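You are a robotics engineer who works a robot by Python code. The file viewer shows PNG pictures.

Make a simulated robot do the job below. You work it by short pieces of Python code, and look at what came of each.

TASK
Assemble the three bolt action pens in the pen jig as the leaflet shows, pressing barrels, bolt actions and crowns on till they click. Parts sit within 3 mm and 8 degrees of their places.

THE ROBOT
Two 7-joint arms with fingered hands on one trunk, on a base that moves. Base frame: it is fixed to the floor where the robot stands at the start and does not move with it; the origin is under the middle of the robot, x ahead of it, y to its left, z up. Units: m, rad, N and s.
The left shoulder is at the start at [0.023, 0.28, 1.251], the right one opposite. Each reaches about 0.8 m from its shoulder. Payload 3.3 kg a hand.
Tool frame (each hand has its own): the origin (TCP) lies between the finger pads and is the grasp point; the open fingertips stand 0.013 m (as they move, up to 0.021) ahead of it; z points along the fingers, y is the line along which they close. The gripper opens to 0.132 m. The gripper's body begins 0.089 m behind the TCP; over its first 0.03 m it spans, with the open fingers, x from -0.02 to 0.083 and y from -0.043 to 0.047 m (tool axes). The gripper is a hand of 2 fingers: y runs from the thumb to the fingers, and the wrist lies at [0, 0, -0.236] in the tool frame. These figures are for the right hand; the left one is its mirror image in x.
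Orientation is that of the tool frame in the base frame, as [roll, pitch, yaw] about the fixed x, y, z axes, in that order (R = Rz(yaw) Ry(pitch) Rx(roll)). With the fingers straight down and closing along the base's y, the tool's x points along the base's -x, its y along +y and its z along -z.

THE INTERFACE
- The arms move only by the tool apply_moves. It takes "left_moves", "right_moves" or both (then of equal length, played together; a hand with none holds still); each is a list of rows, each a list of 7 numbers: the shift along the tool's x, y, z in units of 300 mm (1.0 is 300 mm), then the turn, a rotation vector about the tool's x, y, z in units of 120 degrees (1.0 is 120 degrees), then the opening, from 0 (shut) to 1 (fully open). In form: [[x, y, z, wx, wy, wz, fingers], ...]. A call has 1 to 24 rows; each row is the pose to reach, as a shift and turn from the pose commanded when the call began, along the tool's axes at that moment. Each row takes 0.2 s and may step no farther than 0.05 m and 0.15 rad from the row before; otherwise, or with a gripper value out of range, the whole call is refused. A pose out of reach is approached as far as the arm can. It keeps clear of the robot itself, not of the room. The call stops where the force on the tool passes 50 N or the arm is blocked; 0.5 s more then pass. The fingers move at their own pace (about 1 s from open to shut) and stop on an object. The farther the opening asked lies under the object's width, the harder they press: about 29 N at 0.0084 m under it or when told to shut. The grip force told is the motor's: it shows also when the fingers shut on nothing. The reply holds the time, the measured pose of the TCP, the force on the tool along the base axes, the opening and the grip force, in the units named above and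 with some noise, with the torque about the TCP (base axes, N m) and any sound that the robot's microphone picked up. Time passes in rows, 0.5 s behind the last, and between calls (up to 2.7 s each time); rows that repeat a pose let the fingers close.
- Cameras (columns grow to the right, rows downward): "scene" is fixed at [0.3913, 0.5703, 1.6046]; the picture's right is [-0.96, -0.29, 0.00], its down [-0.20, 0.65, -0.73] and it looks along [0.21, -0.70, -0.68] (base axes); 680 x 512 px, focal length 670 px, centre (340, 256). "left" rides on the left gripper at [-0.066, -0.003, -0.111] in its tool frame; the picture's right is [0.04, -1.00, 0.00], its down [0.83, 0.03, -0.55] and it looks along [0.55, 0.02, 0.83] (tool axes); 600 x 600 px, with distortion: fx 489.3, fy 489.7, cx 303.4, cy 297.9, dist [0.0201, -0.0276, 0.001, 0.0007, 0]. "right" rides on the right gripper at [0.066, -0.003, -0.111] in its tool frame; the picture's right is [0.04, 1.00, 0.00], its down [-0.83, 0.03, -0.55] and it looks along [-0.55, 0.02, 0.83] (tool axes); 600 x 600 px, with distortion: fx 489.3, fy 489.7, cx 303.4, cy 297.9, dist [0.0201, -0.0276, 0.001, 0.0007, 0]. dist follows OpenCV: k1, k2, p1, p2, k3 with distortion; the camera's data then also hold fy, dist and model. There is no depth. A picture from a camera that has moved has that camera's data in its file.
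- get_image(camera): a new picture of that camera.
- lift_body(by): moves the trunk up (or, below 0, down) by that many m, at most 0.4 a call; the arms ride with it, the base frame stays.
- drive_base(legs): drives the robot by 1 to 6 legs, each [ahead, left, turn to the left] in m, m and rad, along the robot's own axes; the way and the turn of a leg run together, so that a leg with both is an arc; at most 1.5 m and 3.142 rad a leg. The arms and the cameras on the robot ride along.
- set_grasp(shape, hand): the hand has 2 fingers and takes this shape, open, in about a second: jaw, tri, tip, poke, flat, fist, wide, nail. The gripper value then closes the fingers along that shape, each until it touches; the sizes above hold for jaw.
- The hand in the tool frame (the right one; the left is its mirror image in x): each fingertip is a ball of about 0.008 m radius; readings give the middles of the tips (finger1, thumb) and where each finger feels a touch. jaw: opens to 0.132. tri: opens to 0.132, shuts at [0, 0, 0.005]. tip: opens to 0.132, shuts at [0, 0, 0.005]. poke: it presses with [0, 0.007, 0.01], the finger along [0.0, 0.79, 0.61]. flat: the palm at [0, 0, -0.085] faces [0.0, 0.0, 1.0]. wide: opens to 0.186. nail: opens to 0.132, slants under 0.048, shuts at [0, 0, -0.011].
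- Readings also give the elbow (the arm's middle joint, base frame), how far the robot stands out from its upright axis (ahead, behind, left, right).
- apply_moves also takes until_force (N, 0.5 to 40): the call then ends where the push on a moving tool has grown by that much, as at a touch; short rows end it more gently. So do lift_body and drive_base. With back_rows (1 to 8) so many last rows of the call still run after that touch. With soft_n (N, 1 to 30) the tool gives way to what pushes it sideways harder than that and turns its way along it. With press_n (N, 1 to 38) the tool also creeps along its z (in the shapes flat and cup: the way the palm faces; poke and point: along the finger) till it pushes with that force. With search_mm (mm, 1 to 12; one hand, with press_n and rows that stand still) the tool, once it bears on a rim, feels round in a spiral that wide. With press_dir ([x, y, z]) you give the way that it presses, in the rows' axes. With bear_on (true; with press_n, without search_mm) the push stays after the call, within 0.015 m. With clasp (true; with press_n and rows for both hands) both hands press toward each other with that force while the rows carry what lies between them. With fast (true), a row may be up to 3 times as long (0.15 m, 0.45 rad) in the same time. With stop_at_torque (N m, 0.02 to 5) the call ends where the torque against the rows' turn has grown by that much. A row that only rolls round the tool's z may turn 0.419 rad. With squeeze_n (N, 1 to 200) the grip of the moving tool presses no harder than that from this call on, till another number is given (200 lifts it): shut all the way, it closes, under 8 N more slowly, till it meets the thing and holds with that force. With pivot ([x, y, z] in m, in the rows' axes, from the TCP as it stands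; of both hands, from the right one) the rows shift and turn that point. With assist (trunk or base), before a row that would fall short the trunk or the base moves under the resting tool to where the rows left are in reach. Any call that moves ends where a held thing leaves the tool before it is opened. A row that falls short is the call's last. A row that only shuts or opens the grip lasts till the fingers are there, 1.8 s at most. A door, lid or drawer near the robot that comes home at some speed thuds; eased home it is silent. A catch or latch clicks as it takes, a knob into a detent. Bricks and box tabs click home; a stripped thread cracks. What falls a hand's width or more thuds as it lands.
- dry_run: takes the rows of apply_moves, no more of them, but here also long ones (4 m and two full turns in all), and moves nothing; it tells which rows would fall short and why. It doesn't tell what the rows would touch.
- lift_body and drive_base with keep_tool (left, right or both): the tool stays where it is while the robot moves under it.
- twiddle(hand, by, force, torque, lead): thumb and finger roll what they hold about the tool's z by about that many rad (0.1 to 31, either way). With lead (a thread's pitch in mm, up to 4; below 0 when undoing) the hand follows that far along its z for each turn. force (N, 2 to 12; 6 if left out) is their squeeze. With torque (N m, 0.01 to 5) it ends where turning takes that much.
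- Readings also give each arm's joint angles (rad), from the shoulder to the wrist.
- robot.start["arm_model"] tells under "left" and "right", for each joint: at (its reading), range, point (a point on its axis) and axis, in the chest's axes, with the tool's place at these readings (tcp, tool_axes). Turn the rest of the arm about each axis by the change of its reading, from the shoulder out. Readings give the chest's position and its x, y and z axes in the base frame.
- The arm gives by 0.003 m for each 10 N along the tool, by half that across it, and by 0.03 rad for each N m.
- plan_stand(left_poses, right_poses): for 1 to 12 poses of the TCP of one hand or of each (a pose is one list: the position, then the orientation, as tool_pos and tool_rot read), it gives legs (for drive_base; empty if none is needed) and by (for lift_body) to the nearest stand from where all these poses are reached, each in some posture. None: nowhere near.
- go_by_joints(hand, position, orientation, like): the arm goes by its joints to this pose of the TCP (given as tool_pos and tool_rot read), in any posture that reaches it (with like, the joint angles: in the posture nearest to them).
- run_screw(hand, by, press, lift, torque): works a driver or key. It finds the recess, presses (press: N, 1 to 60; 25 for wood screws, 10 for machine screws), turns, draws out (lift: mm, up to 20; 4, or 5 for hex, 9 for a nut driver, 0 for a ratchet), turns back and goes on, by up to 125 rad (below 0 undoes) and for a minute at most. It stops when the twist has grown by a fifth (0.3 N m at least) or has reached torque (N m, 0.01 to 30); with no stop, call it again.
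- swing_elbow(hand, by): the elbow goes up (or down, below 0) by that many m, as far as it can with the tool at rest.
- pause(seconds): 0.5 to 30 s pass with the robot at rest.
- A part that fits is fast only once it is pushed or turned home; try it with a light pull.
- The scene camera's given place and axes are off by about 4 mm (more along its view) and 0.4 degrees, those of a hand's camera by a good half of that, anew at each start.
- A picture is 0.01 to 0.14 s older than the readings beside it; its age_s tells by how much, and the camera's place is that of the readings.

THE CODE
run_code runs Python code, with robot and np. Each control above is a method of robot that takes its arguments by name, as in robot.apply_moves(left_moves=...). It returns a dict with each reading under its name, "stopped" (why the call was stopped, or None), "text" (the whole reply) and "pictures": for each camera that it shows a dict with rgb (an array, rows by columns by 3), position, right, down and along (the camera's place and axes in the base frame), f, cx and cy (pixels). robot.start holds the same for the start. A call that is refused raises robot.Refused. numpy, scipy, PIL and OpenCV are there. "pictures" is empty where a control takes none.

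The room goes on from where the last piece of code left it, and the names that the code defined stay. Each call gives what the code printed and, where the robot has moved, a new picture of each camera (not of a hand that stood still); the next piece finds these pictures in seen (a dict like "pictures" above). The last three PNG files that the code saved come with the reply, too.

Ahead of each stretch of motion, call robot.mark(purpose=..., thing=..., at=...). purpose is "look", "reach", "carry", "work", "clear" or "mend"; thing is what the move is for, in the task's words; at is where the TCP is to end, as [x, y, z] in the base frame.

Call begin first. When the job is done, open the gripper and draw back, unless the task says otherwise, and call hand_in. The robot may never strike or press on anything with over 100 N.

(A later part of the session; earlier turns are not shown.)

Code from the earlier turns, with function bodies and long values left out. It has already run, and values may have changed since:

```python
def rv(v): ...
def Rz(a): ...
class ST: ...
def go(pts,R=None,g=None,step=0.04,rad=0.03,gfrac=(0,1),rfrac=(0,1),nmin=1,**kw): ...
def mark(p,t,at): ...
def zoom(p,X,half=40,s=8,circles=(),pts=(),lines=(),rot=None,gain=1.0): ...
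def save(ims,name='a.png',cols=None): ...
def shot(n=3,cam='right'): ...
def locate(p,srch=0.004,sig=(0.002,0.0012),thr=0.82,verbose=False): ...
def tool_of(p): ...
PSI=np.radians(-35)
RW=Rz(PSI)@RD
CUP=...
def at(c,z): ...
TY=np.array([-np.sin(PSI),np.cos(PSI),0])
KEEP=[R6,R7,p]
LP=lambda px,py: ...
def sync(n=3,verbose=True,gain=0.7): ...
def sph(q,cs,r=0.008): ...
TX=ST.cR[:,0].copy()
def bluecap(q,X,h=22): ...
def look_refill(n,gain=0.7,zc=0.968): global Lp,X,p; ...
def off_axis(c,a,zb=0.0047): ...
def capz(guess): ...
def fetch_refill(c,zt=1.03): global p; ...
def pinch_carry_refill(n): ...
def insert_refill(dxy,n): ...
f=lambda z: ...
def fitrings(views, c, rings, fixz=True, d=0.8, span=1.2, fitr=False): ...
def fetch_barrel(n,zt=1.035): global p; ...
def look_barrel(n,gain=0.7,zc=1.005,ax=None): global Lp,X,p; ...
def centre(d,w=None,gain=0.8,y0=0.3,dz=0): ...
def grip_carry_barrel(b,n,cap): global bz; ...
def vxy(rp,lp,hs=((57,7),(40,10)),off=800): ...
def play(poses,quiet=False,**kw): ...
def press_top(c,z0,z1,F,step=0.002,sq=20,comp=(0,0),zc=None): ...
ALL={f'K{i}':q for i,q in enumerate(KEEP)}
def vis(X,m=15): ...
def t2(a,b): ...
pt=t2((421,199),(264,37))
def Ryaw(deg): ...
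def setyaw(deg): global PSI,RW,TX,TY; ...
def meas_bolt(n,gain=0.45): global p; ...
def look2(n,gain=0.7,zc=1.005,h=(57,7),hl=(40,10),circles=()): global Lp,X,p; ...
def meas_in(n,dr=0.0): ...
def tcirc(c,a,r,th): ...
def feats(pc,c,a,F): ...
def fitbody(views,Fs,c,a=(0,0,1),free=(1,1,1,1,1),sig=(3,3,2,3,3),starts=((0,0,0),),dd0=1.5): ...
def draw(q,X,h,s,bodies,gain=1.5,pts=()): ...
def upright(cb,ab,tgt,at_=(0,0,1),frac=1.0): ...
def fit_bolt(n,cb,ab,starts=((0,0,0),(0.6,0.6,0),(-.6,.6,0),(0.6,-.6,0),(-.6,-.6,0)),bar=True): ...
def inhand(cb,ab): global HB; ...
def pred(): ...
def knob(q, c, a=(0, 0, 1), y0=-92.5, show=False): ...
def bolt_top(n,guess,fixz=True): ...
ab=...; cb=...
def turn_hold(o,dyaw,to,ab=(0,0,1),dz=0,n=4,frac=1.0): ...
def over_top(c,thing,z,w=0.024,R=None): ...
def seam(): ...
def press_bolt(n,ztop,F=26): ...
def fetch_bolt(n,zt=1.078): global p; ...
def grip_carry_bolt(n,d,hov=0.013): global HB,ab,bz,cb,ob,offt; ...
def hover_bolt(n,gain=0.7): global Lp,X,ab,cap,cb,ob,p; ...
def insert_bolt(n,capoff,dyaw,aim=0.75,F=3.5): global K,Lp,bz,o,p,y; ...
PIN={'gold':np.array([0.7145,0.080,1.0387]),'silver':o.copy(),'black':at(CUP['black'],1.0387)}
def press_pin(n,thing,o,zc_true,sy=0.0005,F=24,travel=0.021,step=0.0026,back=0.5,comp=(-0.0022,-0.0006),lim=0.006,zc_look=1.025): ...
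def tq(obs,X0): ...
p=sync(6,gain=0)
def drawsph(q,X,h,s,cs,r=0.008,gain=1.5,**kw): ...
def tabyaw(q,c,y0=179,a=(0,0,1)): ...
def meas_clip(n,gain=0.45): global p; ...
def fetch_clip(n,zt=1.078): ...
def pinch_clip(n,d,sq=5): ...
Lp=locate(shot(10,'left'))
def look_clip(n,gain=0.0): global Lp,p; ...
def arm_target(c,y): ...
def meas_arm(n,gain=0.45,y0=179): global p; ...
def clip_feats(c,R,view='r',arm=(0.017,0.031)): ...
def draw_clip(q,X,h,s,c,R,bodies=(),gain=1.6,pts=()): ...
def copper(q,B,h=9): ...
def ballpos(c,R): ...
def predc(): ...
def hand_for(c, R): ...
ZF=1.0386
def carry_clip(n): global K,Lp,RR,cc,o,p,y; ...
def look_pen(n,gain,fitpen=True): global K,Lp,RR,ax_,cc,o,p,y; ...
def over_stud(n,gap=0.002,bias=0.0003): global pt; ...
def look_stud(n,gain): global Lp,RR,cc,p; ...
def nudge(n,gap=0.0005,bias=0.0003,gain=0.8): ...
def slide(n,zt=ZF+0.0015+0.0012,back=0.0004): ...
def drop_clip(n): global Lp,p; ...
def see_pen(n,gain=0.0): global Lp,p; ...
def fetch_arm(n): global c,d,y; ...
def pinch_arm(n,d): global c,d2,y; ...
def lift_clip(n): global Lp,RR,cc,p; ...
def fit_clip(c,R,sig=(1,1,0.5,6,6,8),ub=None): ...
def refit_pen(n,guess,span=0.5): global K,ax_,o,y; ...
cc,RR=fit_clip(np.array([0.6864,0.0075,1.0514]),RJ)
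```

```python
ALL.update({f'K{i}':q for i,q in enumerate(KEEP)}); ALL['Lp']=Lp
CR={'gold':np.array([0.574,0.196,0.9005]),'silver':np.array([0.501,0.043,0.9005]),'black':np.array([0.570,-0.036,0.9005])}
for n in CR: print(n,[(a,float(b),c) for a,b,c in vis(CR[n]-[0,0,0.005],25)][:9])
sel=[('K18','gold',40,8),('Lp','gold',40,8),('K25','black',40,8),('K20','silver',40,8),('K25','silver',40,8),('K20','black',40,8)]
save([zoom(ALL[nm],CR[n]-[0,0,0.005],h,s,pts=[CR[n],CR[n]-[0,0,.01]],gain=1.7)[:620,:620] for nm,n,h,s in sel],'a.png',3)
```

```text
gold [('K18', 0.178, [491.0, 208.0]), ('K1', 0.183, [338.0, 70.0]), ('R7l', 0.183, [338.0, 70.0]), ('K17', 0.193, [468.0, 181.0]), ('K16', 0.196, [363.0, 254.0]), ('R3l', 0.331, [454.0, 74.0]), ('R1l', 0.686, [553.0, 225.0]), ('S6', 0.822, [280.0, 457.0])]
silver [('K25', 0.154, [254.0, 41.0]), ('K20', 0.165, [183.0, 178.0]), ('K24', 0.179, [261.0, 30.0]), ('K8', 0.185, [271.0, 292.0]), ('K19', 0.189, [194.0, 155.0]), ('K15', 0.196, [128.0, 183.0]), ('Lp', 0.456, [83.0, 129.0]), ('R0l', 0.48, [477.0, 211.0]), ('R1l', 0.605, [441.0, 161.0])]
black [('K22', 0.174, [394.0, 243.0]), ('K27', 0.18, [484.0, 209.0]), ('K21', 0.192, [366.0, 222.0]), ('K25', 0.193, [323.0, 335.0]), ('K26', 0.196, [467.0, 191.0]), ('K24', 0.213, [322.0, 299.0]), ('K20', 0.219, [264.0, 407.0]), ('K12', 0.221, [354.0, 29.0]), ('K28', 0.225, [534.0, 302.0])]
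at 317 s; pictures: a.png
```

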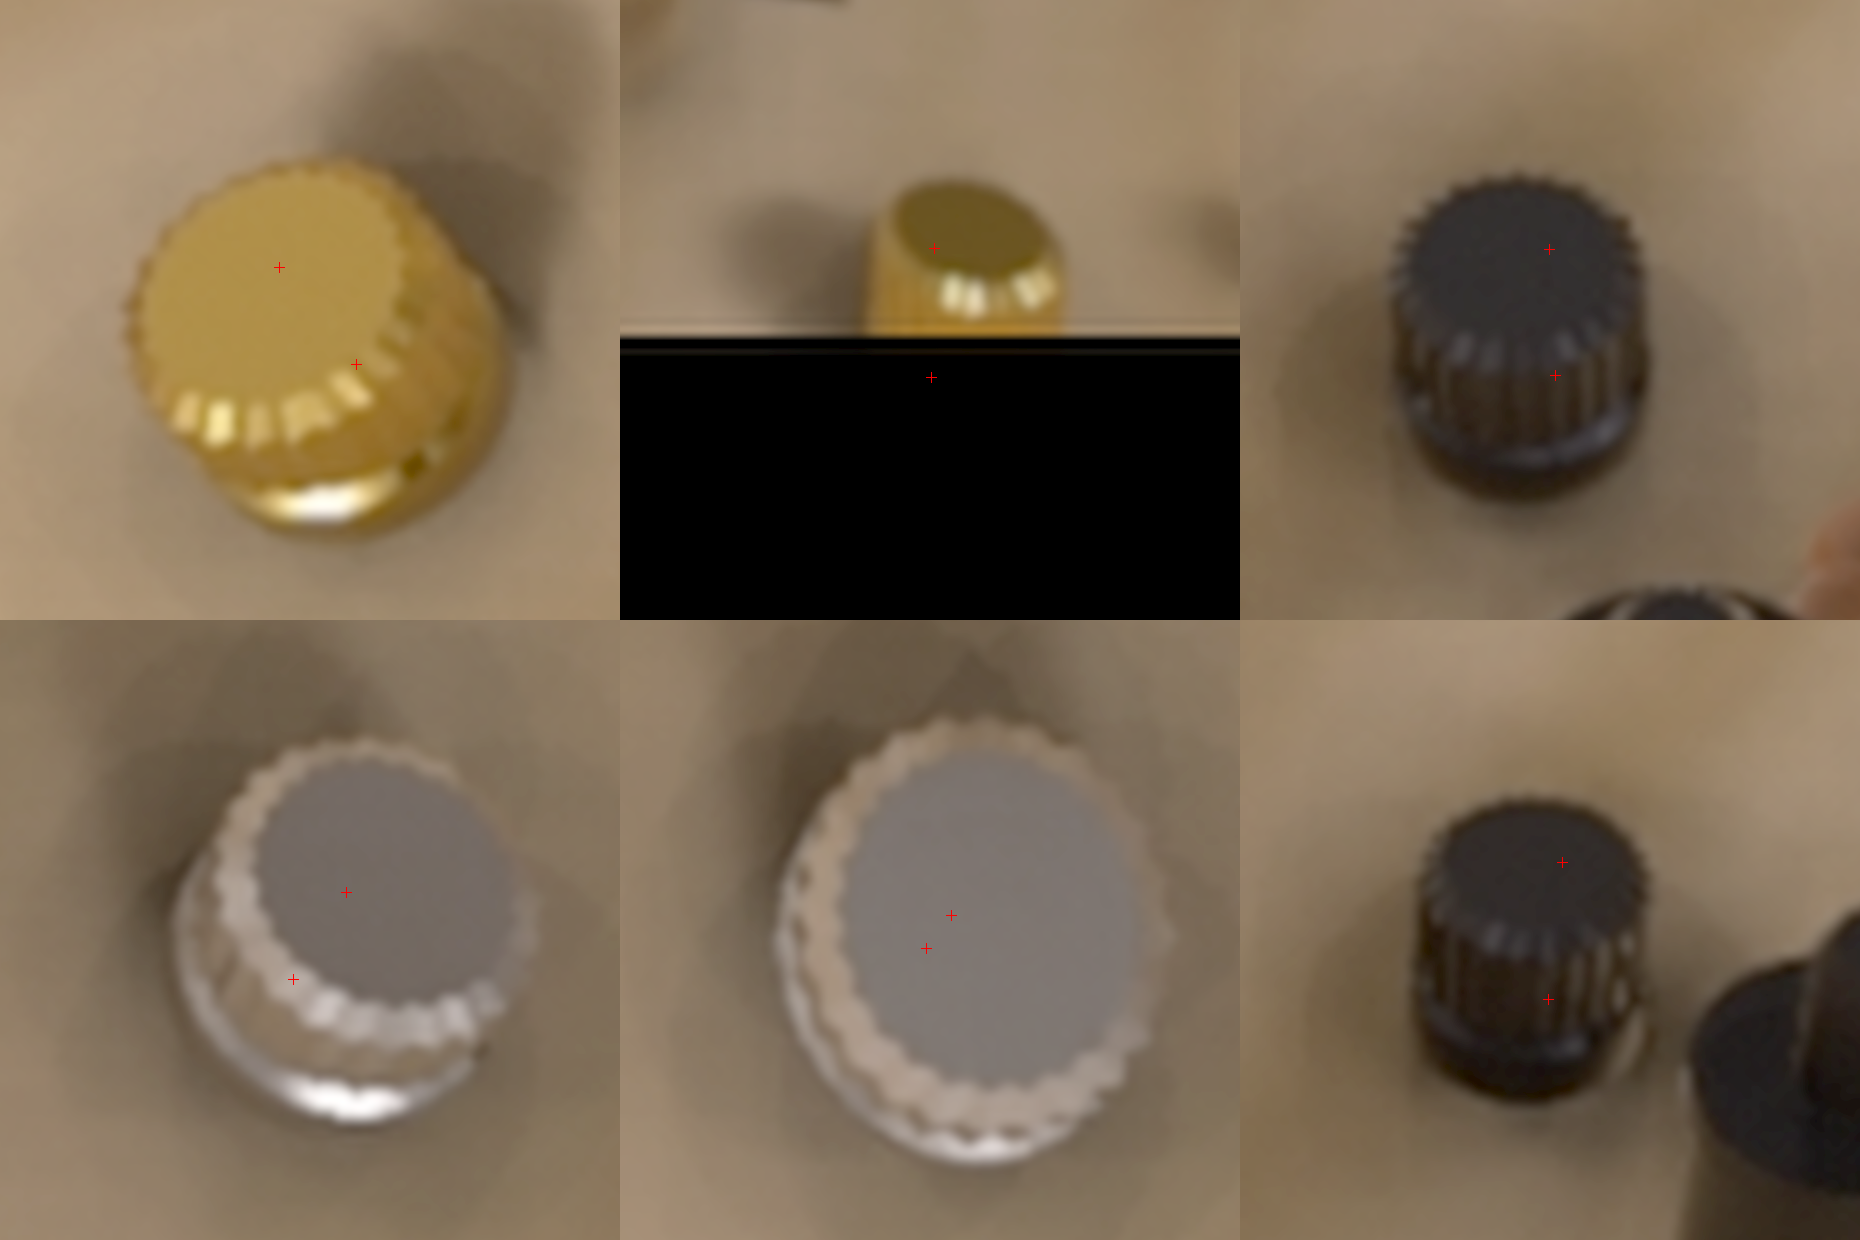

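```python
X0=CR['gold']-[0,0,0.005]; g=tq([('K18',40,8,(272,283)),('Lp',40,8,(350,229))],X0); print(g)
X0=CR['silver']-[0,0,0.005]; s_=tq([('K20',40,8,(388,262)),('K25',40,8,(370,296))],X0); print(s_)
og=fitrings([ALL[k] for k in ('K18','K1','K17','Lp')],g[0],[(0,0.005,'all')],fixz=False,fitr=True,span=0.4); print(og)
os_=fitrings([ALL[k] for k in ('K20','K25','K8','K19')],s_[0],[(0,0.005,'all')],fixz=False,fitr=True,span=0.4); print(os_)
zt=(og[0][2]+os_[0][2])/2
CR['gold']=at(og[0],zt); CR['silver']=at(os_[0],zt)
ob_=fitrings([ALL[k] for k in ('K22','K27','K25','K12')],at((0.5705,-0.0342),zt),[(-0.001,0.006,'far'),(0.8907-zt,0.0065,'near')],fitr=True,span=0.8); print(ob_); CR['black']=ob_[0]
save([zoom(ALL[nm],CR[n]-[0,0,0.005],35,9,circles=[(CR[n],0.005),(at(CR[n],0.8905),0.0065),(CR[n]-[0,0,.001],0.006)],gain=1.7)[:620,:620] for nm,n in [('K18','gold'),('K8','silver'),('K25','black'),('K1','gold'),('K27','black'),('K20','black')]],'a.png',3)
```

```text
(array([0.5719, 0.1963, 0.9028]), [0.0002380268431314308, 0.0002380268431316394])
(array([0.4999, 0.0427, 0.9024]), [3.753395460094112e-05, 3.75339546009822e-05])
(array([0.5724, 0.1964, 0.9027]), [np.float64(0.005313899460695687)], np.float64(5.231428192638924))
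(array([0.5   , 0.0428, 0.9026]), [np.float64(0.004966540917473775)], np.float64(5.318758428411403))
(array([ 0.5704, -0.0335,  0.9027]), [np.float64(0.005835589408786118), np.float64(0.0059789714895509835)], np.float64(4.56417154170741))
at 317 s; pictures: a.png
```

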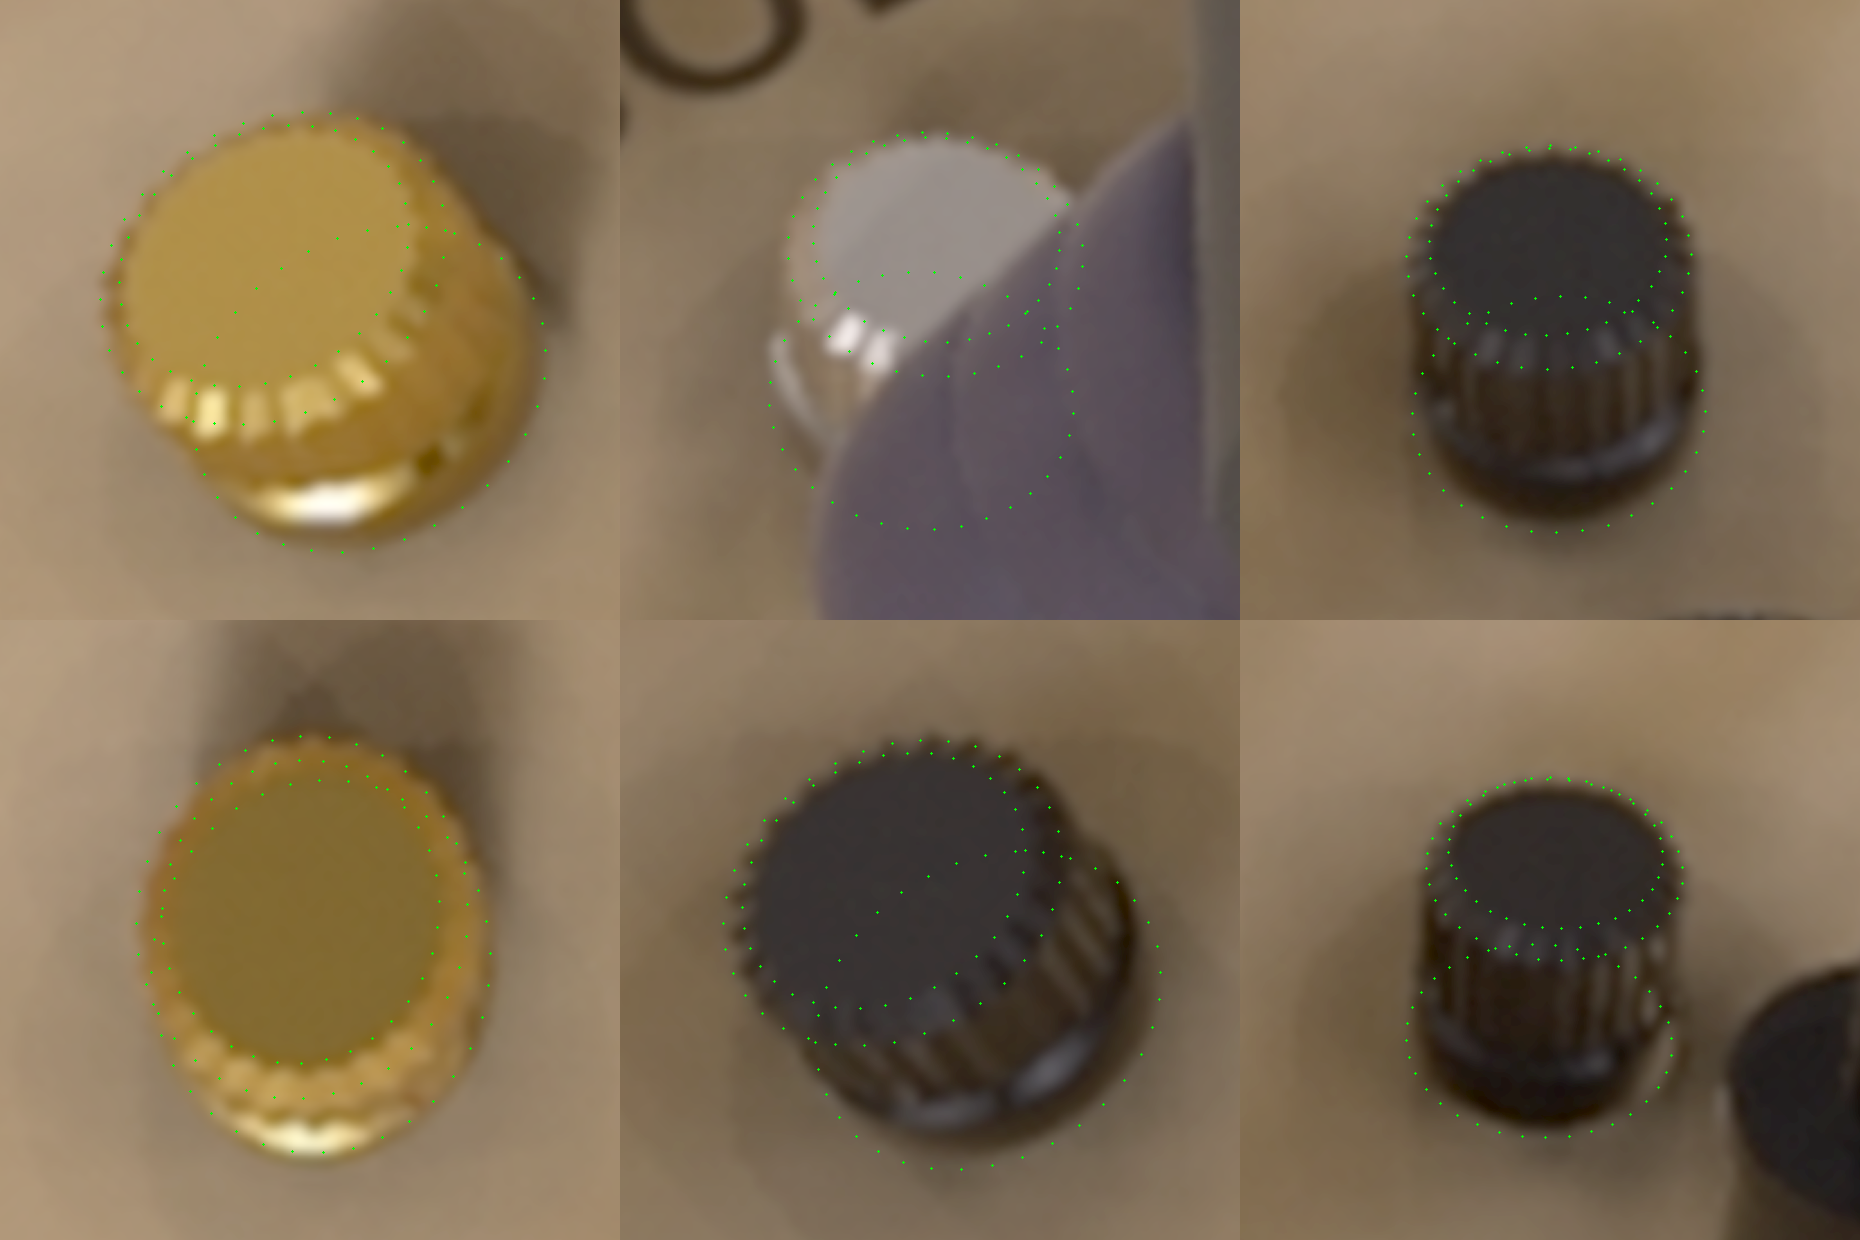

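```python
for n in CR: CR[n][2]=0.9026
def crown_feats(n): return [(0,0.00495,'all'),(-0.0012,0.0059,'far')] if n!='black' else [(-0.0008,0.0056,'far'),(-0.0119,0.006,'near')]
def meas_crown(n,gain=0.45):
    global p
    p=sync(4,gain=gain); c=fitrings([p],CR[n],crown_feats(n),span=0.5)[0]
    d=ST.cR.T@(c-ST.tp)*1e3; print(c,'in tool',d.round(2))
    save([zoom(p,c,70,6,pts=[ST.tp-[0,0,.0053]],circles=[(c,.00495),(at(c,0.8905),.0063)],gain=1.6)],'b.png')
    return c,d
def fetch_crown(n,yaw=-35,pre=()):
    setyaw(yaw); c=CR[n]; mark('reach',n+' crown',at(c,0.9058)); h=c-0.0004*TY
    go([*pre,at(h,0.99),at(h,0.925)],g=0.021/0.132,R=RW,rad=0.04,nmin=10,rfrac=(0.1,0.85))
    c,d=meas_crown(n,0.7); CR[n]=c; h=c-0.0004*TY
    go([at(h,0.916),at(h,0.906)],nmin=4)
    return meas_crown(n)
c,d=fetch_crown('gold')
```

```text
t 320.4 pos [0.5715 0.1947 0.9261] F [-0.8, 0.1, -0.3] T [0.0, -0.03, -0.01] w 0.0203 gf 0.0 stop None fingertips: [[0.0, 0.0177, 0.0051], [-0.0002, -0.0182, 0.0051]]
 true tcp [0.5726 0.1972 0.9276] vs cmd mm [0.41 1.12 2.6 ] rot err [ 1.  -0.3 -4.3] nf 4
[0.5722 0.1965 0.9026] in tool [-0.02 -0.76 25.  ]
t 321.5 pos [0.5713 0.1933 0.9042] F [0.9, -0.1, 2.6] T [-0.05, 0.04, 0.01] w 0.0208 gf 0.1 stop None fingertips: [[0.0, 0.0177, 0.0051], [-0.0002, -0.0182, 0.0051]] | touch: [-, [-0.0014, -0.0213, 0.0141]]
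 true tcp [0.5718 0.1962 0.9054] vs cmd mm [-0.09 -0.04 -0.57] rot err [-0.6  0.6 -3.2] nf 2
[0.5719 0.1966 0.9026] in tool [0.16 0.38 2.83]
at 321 s; pictures: scene, right, b.png
```

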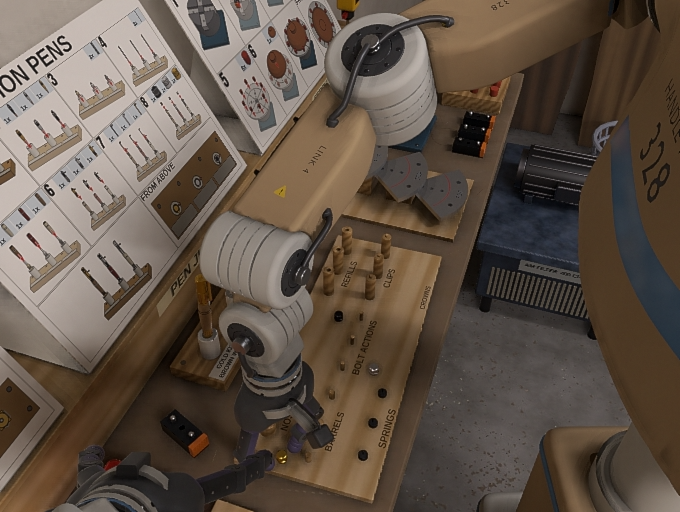

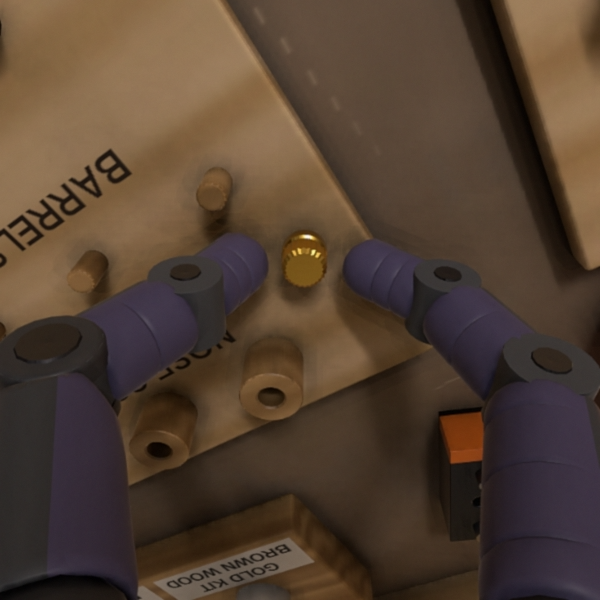

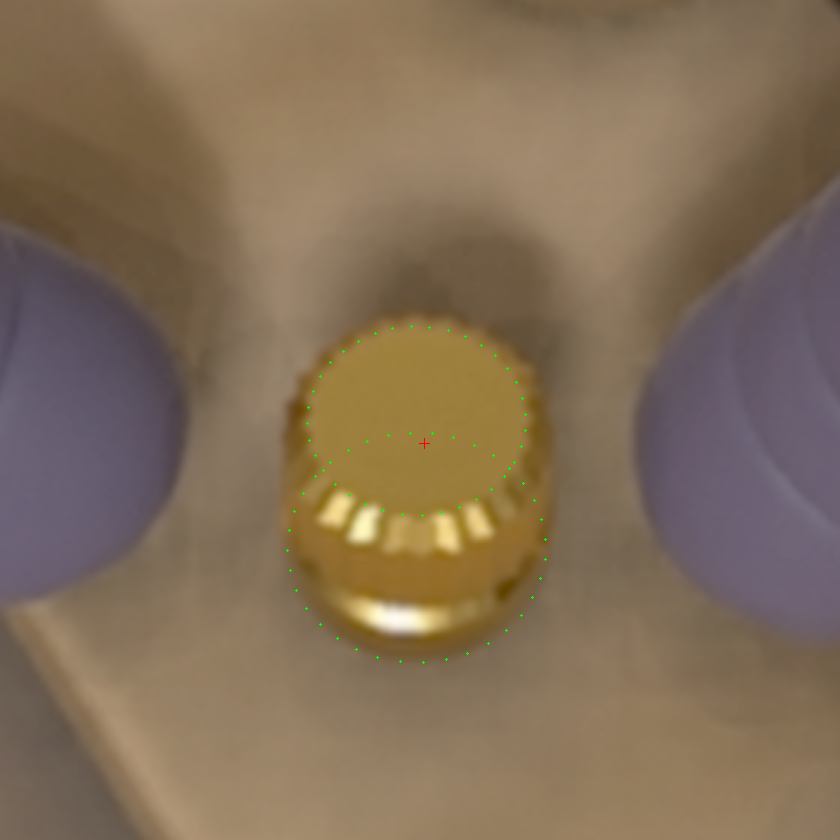

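```python
def pinch_crown(n,d,dz=0.0):
    e=np.array([d[0],d[1]-0.4,0])*1e-3; t=ST.cp+0.8*(ST.cR@e)*(1 if np.linalg.norm(e)>0.0007 else 0)+[0,0,dz]
    rows=[(t,ST.cR,ST.g)] if np.linalg.norm(t-ST.cp)>0.0006 else []
    r=play(rows+[(t,ST.cR,0.0)],squeeze_n=4)
    return meas_crown(n,0.0)
c,d=pinch_crown('gold',d,0.0003)
```

```text
t 322.2 pos [0.5713 0.1948 0.9054] F [-0.7, -1.2, 4.7] T [-0.09, 0.04, 0.01] w 0.0065 gf 3.7 stop None fingertips: [[-0.0008, 0.0131, 0.006], [-0.0003, -0.0128, 0.006]] | touch: [[0.0014, 0.008, 0.0079], [0.0005, -0.0128, 0.0118]]
 true tcp [0.5719 0.197  0.9065] vs cmd mm [0.   0.83 0.41] rot err [-2.6  2.7 -3.6] nf 3
[0.5725 0.1978 0.9026] in tool [-0.03  0.98  3.86]
at 322 s; pictures: scene, right, b.png
```

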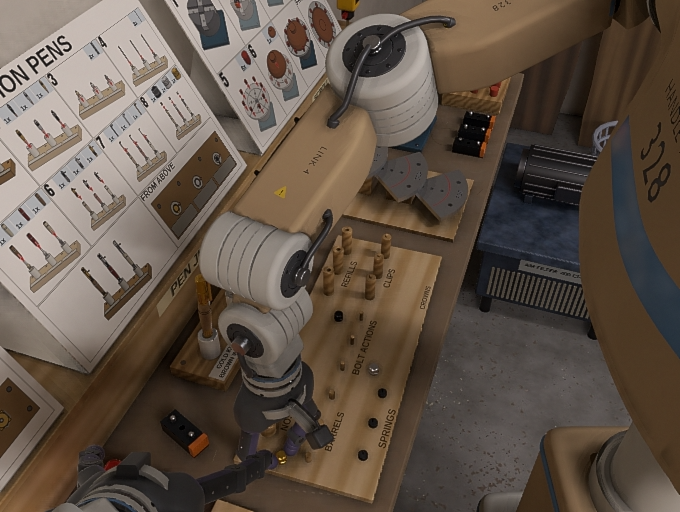

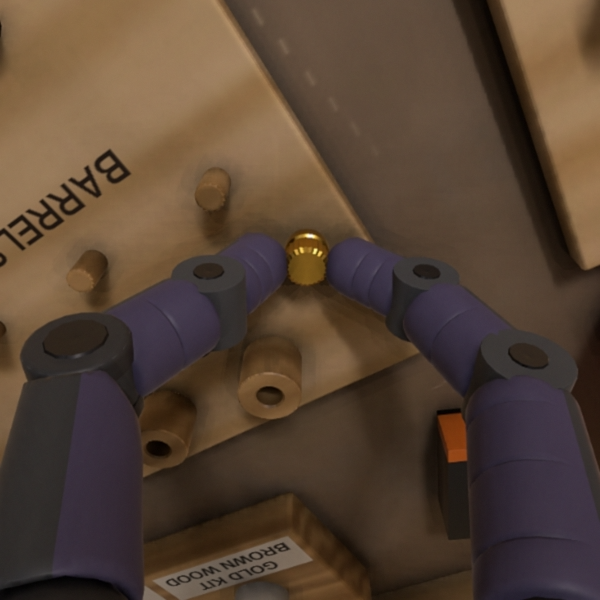

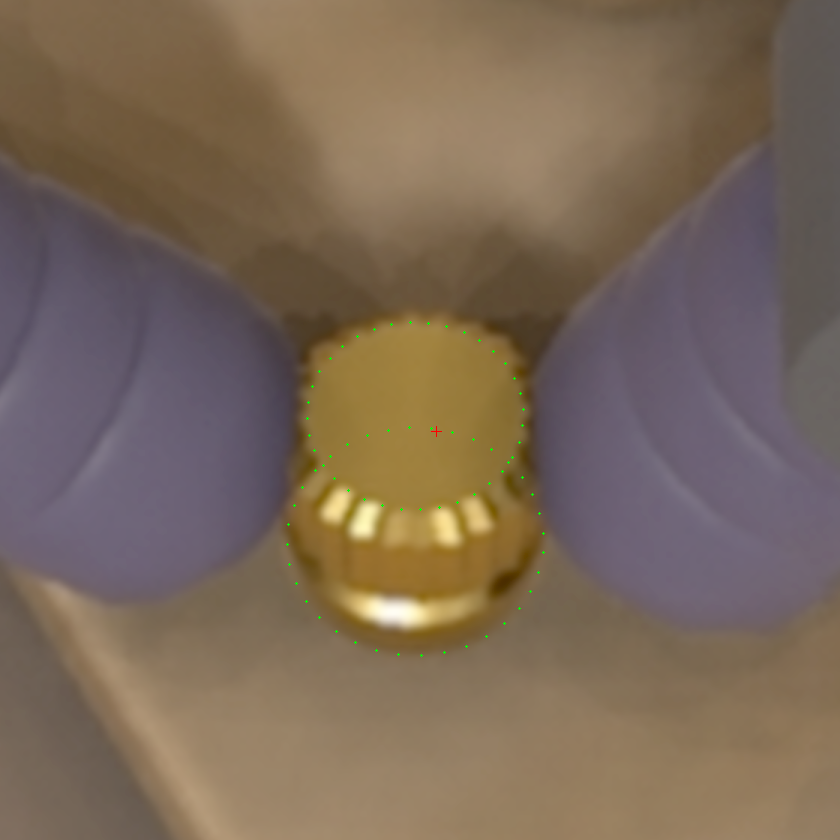

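```python
FCr=[('r',.0121,.00495,'all'),('r',.0109,.0059,'far'),('r',.0002,.0062,'nn')]
FCrb=[('r',.0113,.0056,'far'),('r',.0002,.006,'nn')]
FCl=[('s',.0005,.003,.0062,.0062)]
def fit_crown(n,cb,ab,useL=False,sig=(1.5,1.5,0.4,2,2)):
    F=FCrb if n=='black' else FCr
    cb,ab,sc=fitbody([p],[F],cb,ab,sig=sig,starts=((0,0,0),(.5,.5,0),(-.5,-.5,0)))
    inhand(cb,ab); print('crown bottom',cb,'axis',ab.round(3),'score',round(sc,1),'in tool',(HB[0]*1e3).round(2))
    return cb,ab
def lift_crown(n):
    global p,cb,ab
    c0=ST.cp.copy(); off=at(c,0.8905)-ST.tp; mark('carry',n+' crown',at(CUP[n],1.0556))
    r=play([(c0+[0,0,z],ST.cR,0) for z in (0.0015,0.004,0.007,0.011)])
    p=sync(4,gain=0.3); cb,ab=fit_crown(n,ST.tp+off+[0,0,0.0003],(0,0,1))
    save([draw(p,cb+[0,0,.008],70,6,[(cb,ab,FCrb if n=='black' else FCr)])],'b.png')
    return r
r=lift_crown('gold')
```

```text
t 323.4 pos [0.5728 0.1944 0.9154] F [-0.3, 0.6, 0.2] T [0.01, 0.01, -0.01] w 0.0077 gf 4.4 stop None fingertips: [[0.0002, 0.0126, 0.0048], [0.0, -0.0123, 0.0048]] | touch: [[0.0014, 0.0056, 0.0046], [-0.0002, -0.0058, 0.0057]]
 true tcp [0.5724 0.1973 0.9165] vs cmd mm [ 0.49  1.14 -0.52] rot err [ 0.3 -0.9 -4.1] nf 4
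crown bottom [0.5729 0.1982 0.9009] axis [-0.006  0.006  1.   ] score 14.9 in tool [ 0.03  1.   15.64]
at 323 s; pictures: scene, right, b.png
```

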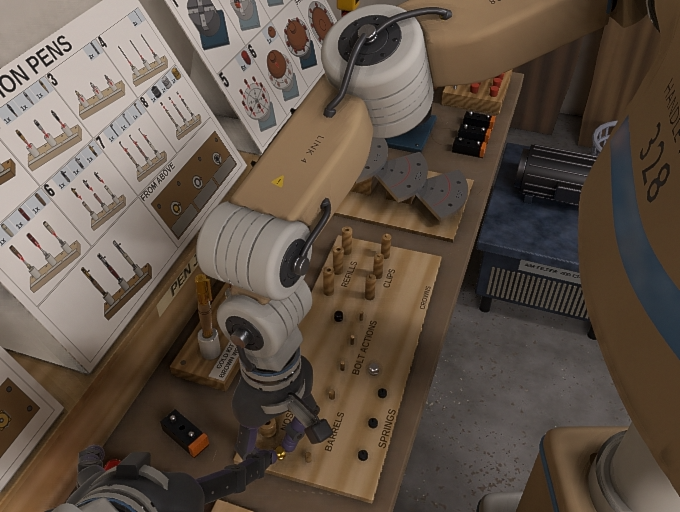

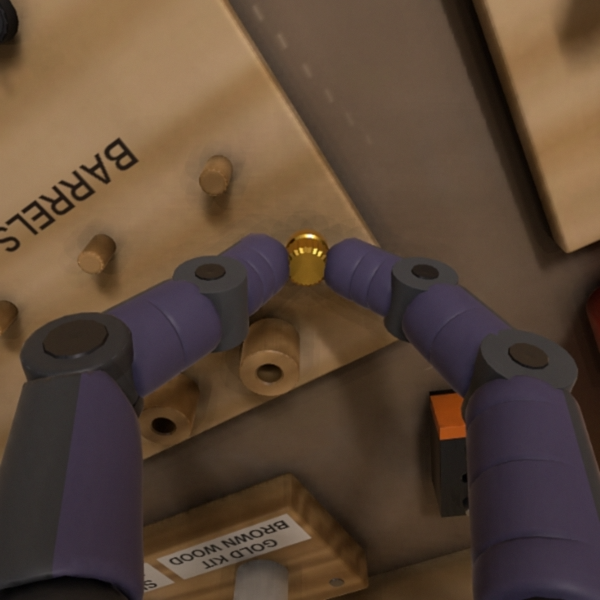

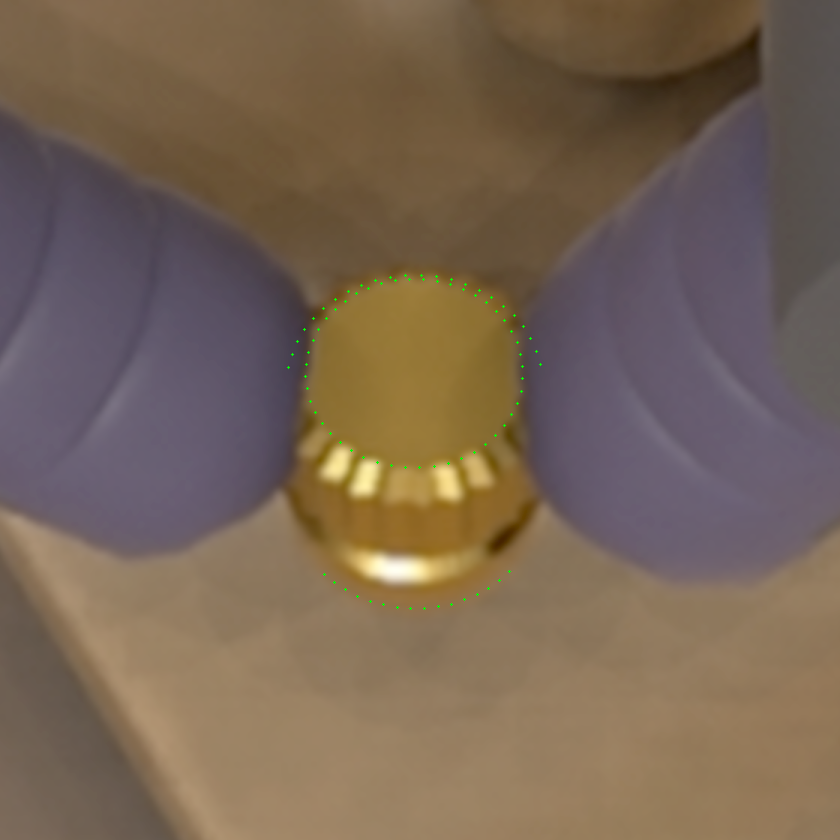

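```python
def pen_axis(n):
    a=PIN[n]-at(CUP[n],0.918); return a/np.linalg.norm(a)
def carry_crown(n,yaw=-35,gap=0.0045):
    global pt,ax_
    ax_=pen_axis(n); pt=PIN[n]+ax_*0.0069
    Rt=tool_of(p)[1]; Qy=Rz(np.radians(yaw)-PSI); Q=rv(np.cross(Qy@ab,ax_))@Qy; setyaw(yaw)
    t=pt+ax_*gap-Q@(cb-ST.tp); R=Q@ST.cR
    v=ST.cp-t; v[2]=0; v/=np.linalg.norm(v)
    go([at(ST.cp-0.02*v,1.01),at(t+0.045*v,1.08),at(t,1.078),t],R=R,rad=0.035,step=0.032,nmin=12,rfrac=(0.2,0.8))
    look_crown(n,0.7)
def look_crown(n,gain):
    global p,Lp,cb,ab,pt
    p=sync(4,gain=gain); Lp=locate(shot(8,'left')); cb,ab=fit_crown(n,*pred(),sig=(0.7,0.7,0.3,1,1))
    d=(cb-pt)*1e3; print('crown - stud mm',d.round(2),'TX,TY',(d@TX).round(2),(d@TY).round(2))
    F=FCrb if n=='black' else FCr; FP=[('r',0.0015,.00615,'near'),('r',.0069,.0018,'all')]
    save([draw(p,pt,50,8,[(cb,ab,F),(PIN[n],ax_,FP[:1])],gain=1.8),draw(Lp,pt,25,16,[(cb,ab,[('r',0,.0063,'near'),('r',.0121,.005,'near')]),(PIN[n],ax_,FP)],gain=1.6)])
carry_crown('gold')
```

```text
t 326.9 pos [0.7089 0.0781 1.0624] F [-0.2, -0.1, -0.5] T [0.02, -0.01, -0.01] w 0.0076 gf 4.1 stop None fingertips: [[0.0002, 0.0126, 0.0048], [0.0, -0.0123, 0.0048]] | touch: [[0.0004, 0.0072, 0.0049], [0.0003, -0.006, 0.0053]]
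 true tcp [0.7099 0.0783 1.0633] vs cmd mm [ 0.4  -0.6  -2.27] rot err [ 0.6  2.6 -2.6] nf 11
crown bottom [0.7109 0.0794 1.0477] axis [-0.031 -0.002  1.   ] score 14.7 in tool [ 0.15  1.07 15.62]
crown - stud mm [ 0.12 -0.47  2.25] TX,TY -0.37 -0.32
at 327 s; pictures: scene, right, a.png
```

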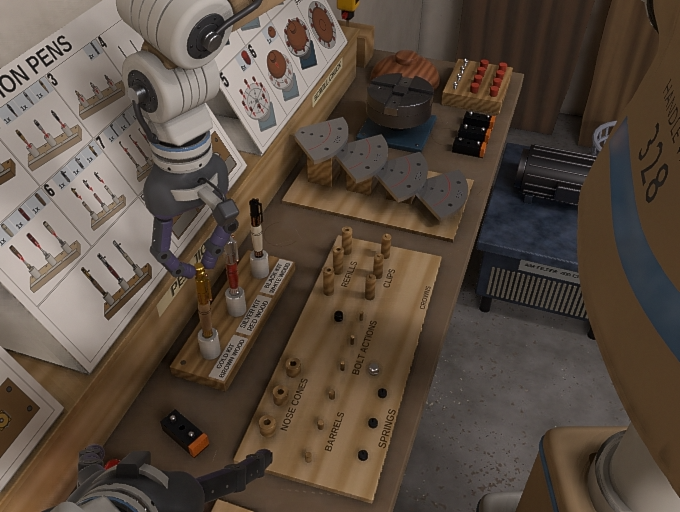

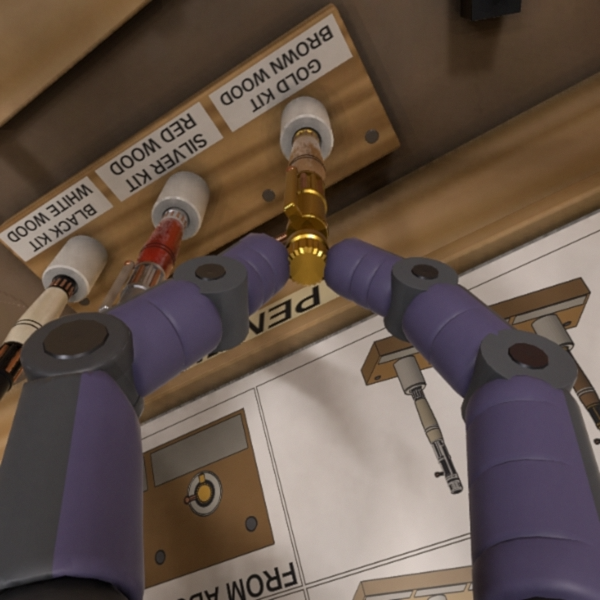

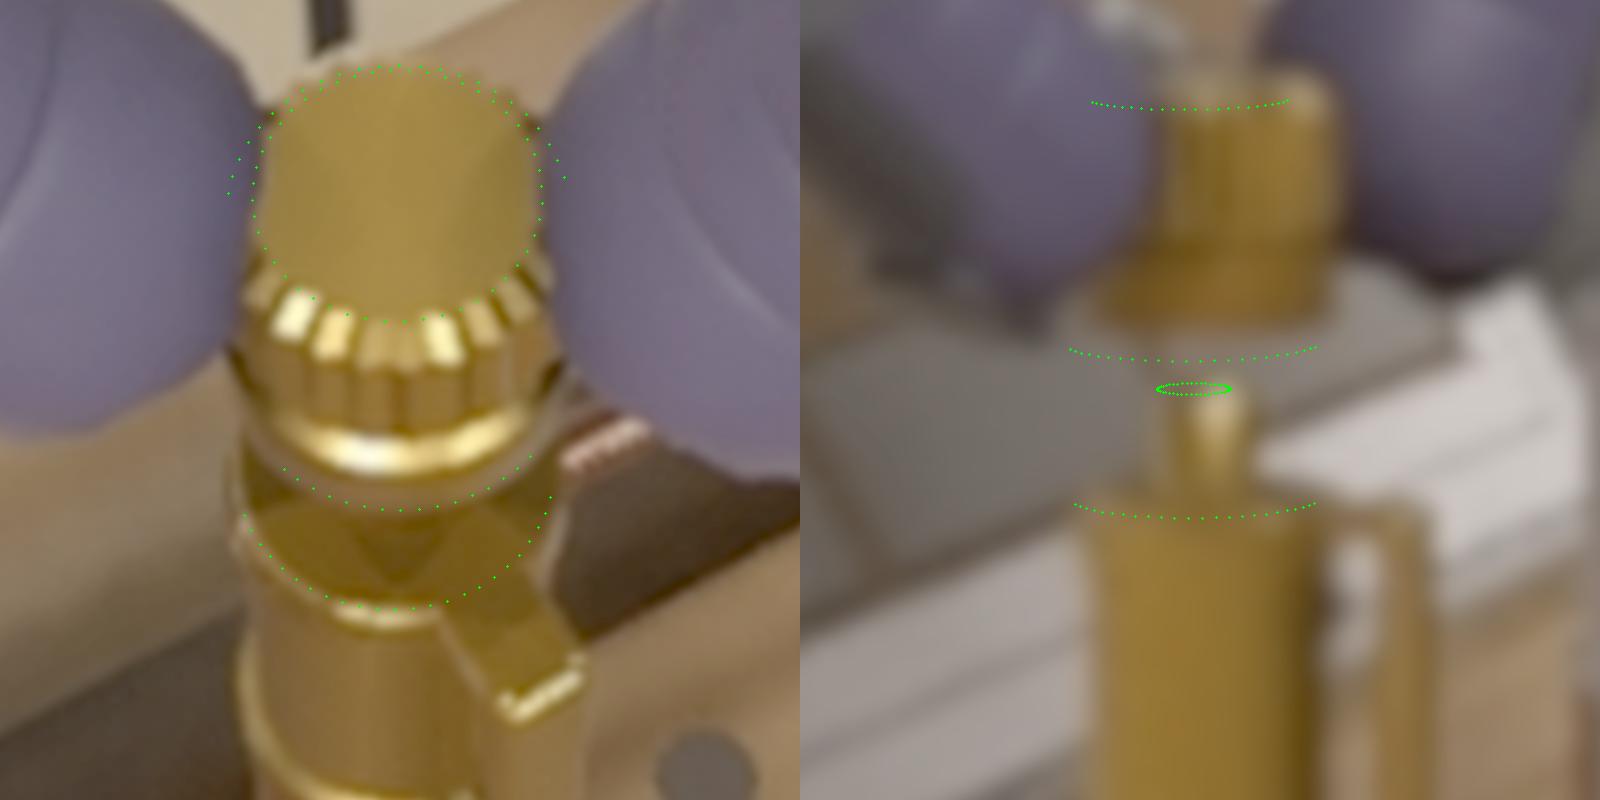

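```python
def set_crown(n,dxy,gap,F=3,extra=0.0005):
    c0=ST.cp.copy(); L=gap+0.0054+extra; k=int(np.ceil(L/0.0016))
    poses=[(c0+np.r_[dxy,0]*min(1,(i+1)/2)-ax_*L*(i+1)/k,ST.cR,0) for i in range(k)]
    z0=ST.tp[2]; r=play(poses,until_force=F)
    look_crown(n,0.4); print('went down',(z0-ST.tp[2])*1e3)
set_crown('gold',0.8e-3*(-0.45*TX+0.3*TY)[:2],0.0036)
```

```text
t 328.9 pos [0.7104 0.0772 1.0558] F [-0.7, 0.4, 1.3] T [-0.01, -0.01, 0.01] w 0.0076 gf 4.2 stop stopped in row 6 (right hand): the force on the tool changed by as much as was asked; the commanded pose now lies on the row's line, as far along as the tool got fingertips: [[0.0002, 0.0126, 0.0048], [0.0, -0.0123, 0.0048]] | touch: [[0.0009, 0.0067, 0.0047], [-0.0004, -0.0055, 0.0041]]
 true tcp [0.7115 0.0787 1.0565] vs cmd mm [0.88 0.16 0.23] rot err [ 1.2  2.8 -1.4] nf 10
crown bottom [0.7124 0.0797 1.0409] axis [-0.028 -0.001  1.   ] score 14.0 in tool [ 0.11  1.01 15.61]
crown - stud mm [ 1.66 -0.2  -4.55] TX,TY -1.48 0.79
went down 6.811252393463585
at 329 s; pictures: scene, right, a.png
```

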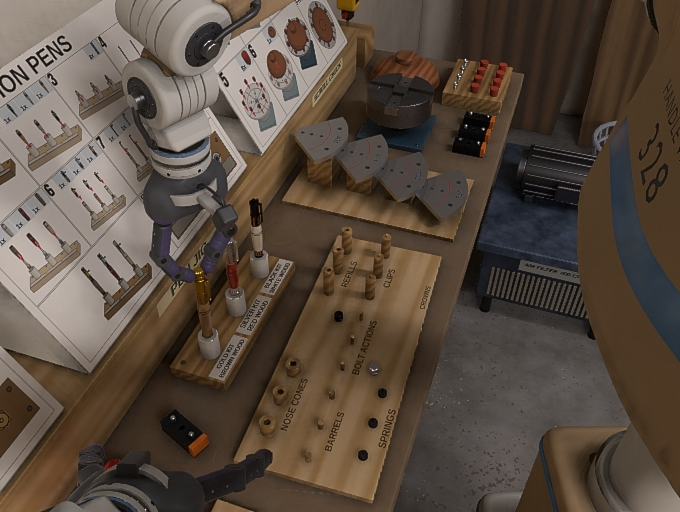

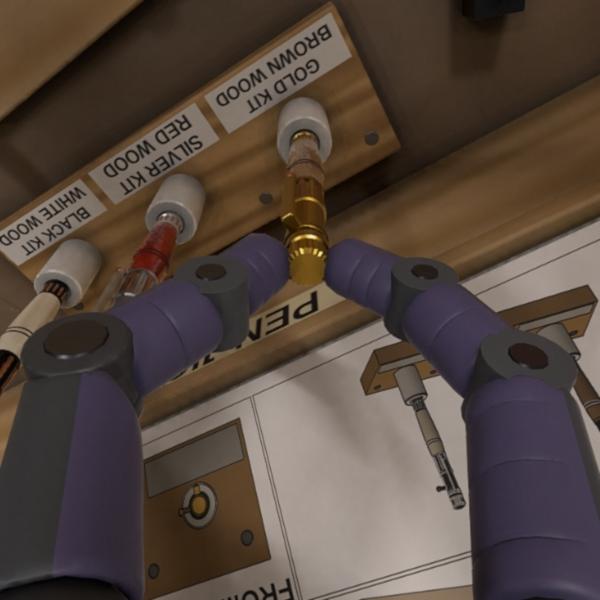

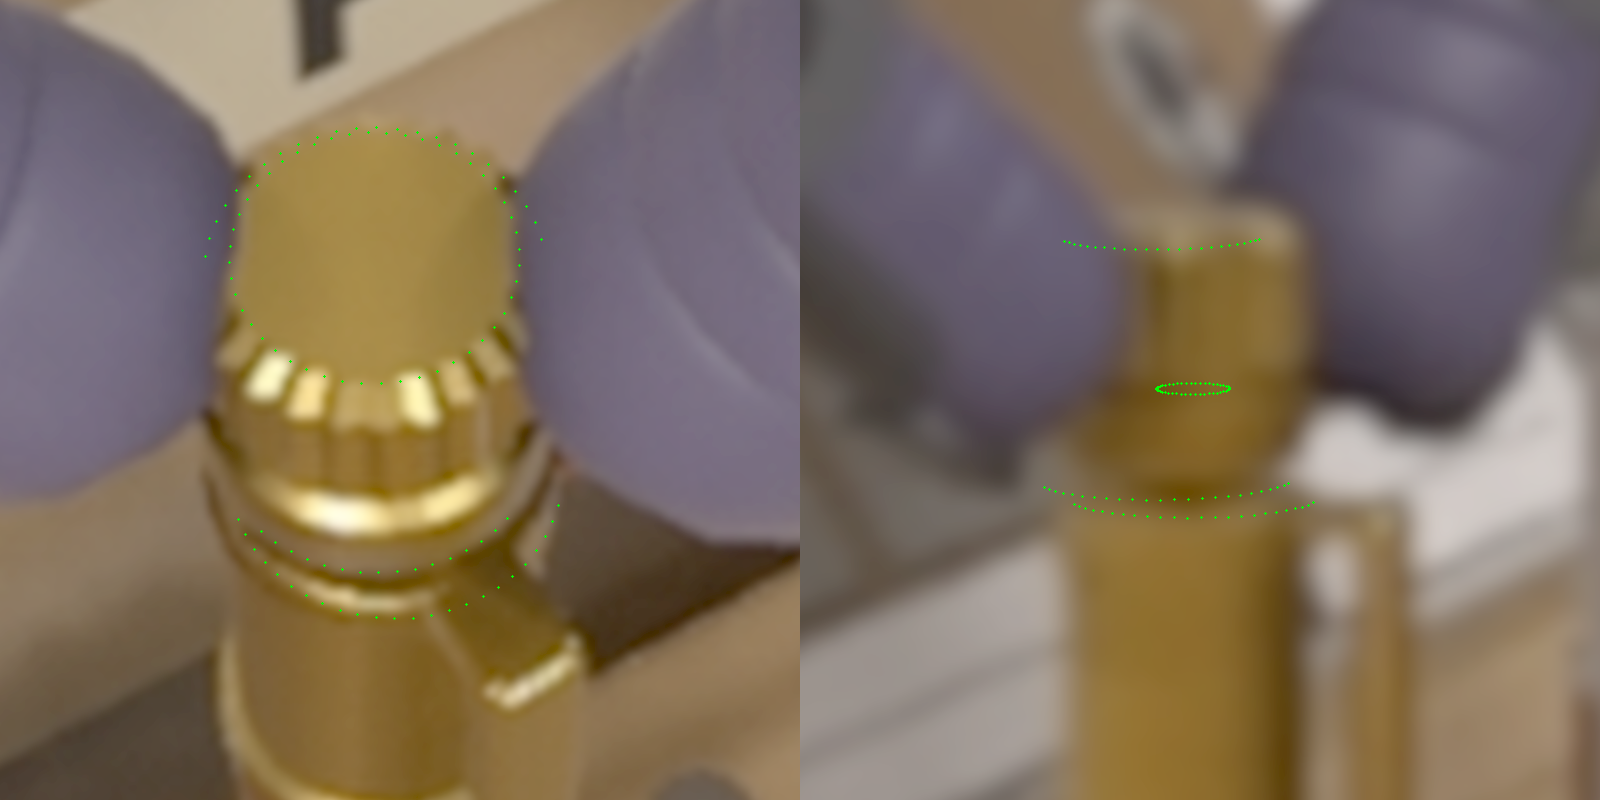

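```python
import inspect
look_crown('gold',0.0)
print(cb,ab,pt,ax_)
print(ST.cR, RW)
sc=shot(3,'scene')
from PIL import Image
Image.fromarray(sc['rgb'].astype(np.uint8)).save('sc.png')
```

```text
true tcp [0.7115 0.0787 1.0565] vs cmd mm [0.53 0.1  0.13] rot err [ 1.1  2.8 -1.4] nf 10
crown bottom [0.7124 0.0796 1.041 ] axis [-0.024 -0.001  1.   ] score 13.8 in tool [ 0.09  0.94 15.59]
crown - stud mm [ 1.65 -0.26 -4.54] TX,TY -1.5 0.73
[0.7124 0.0796 1.041 ] [-0.0238 -0.0013  0.9997] [0.7107 0.0799 1.0455] [-0.0381 -0.0023  0.9993]
[[-0.8189  0.573   0.0322]
 [ 0.5735  0.8192  0.0084]
 [-0.0216  0.0254 -0.9994]] [[-0.8192  0.5736  0.    ]
 [ 0.5736  0.8192  0.    ]
 [ 0.      0.     -1.    ]]
at 329 s; pictures: a.png, sc.png
```

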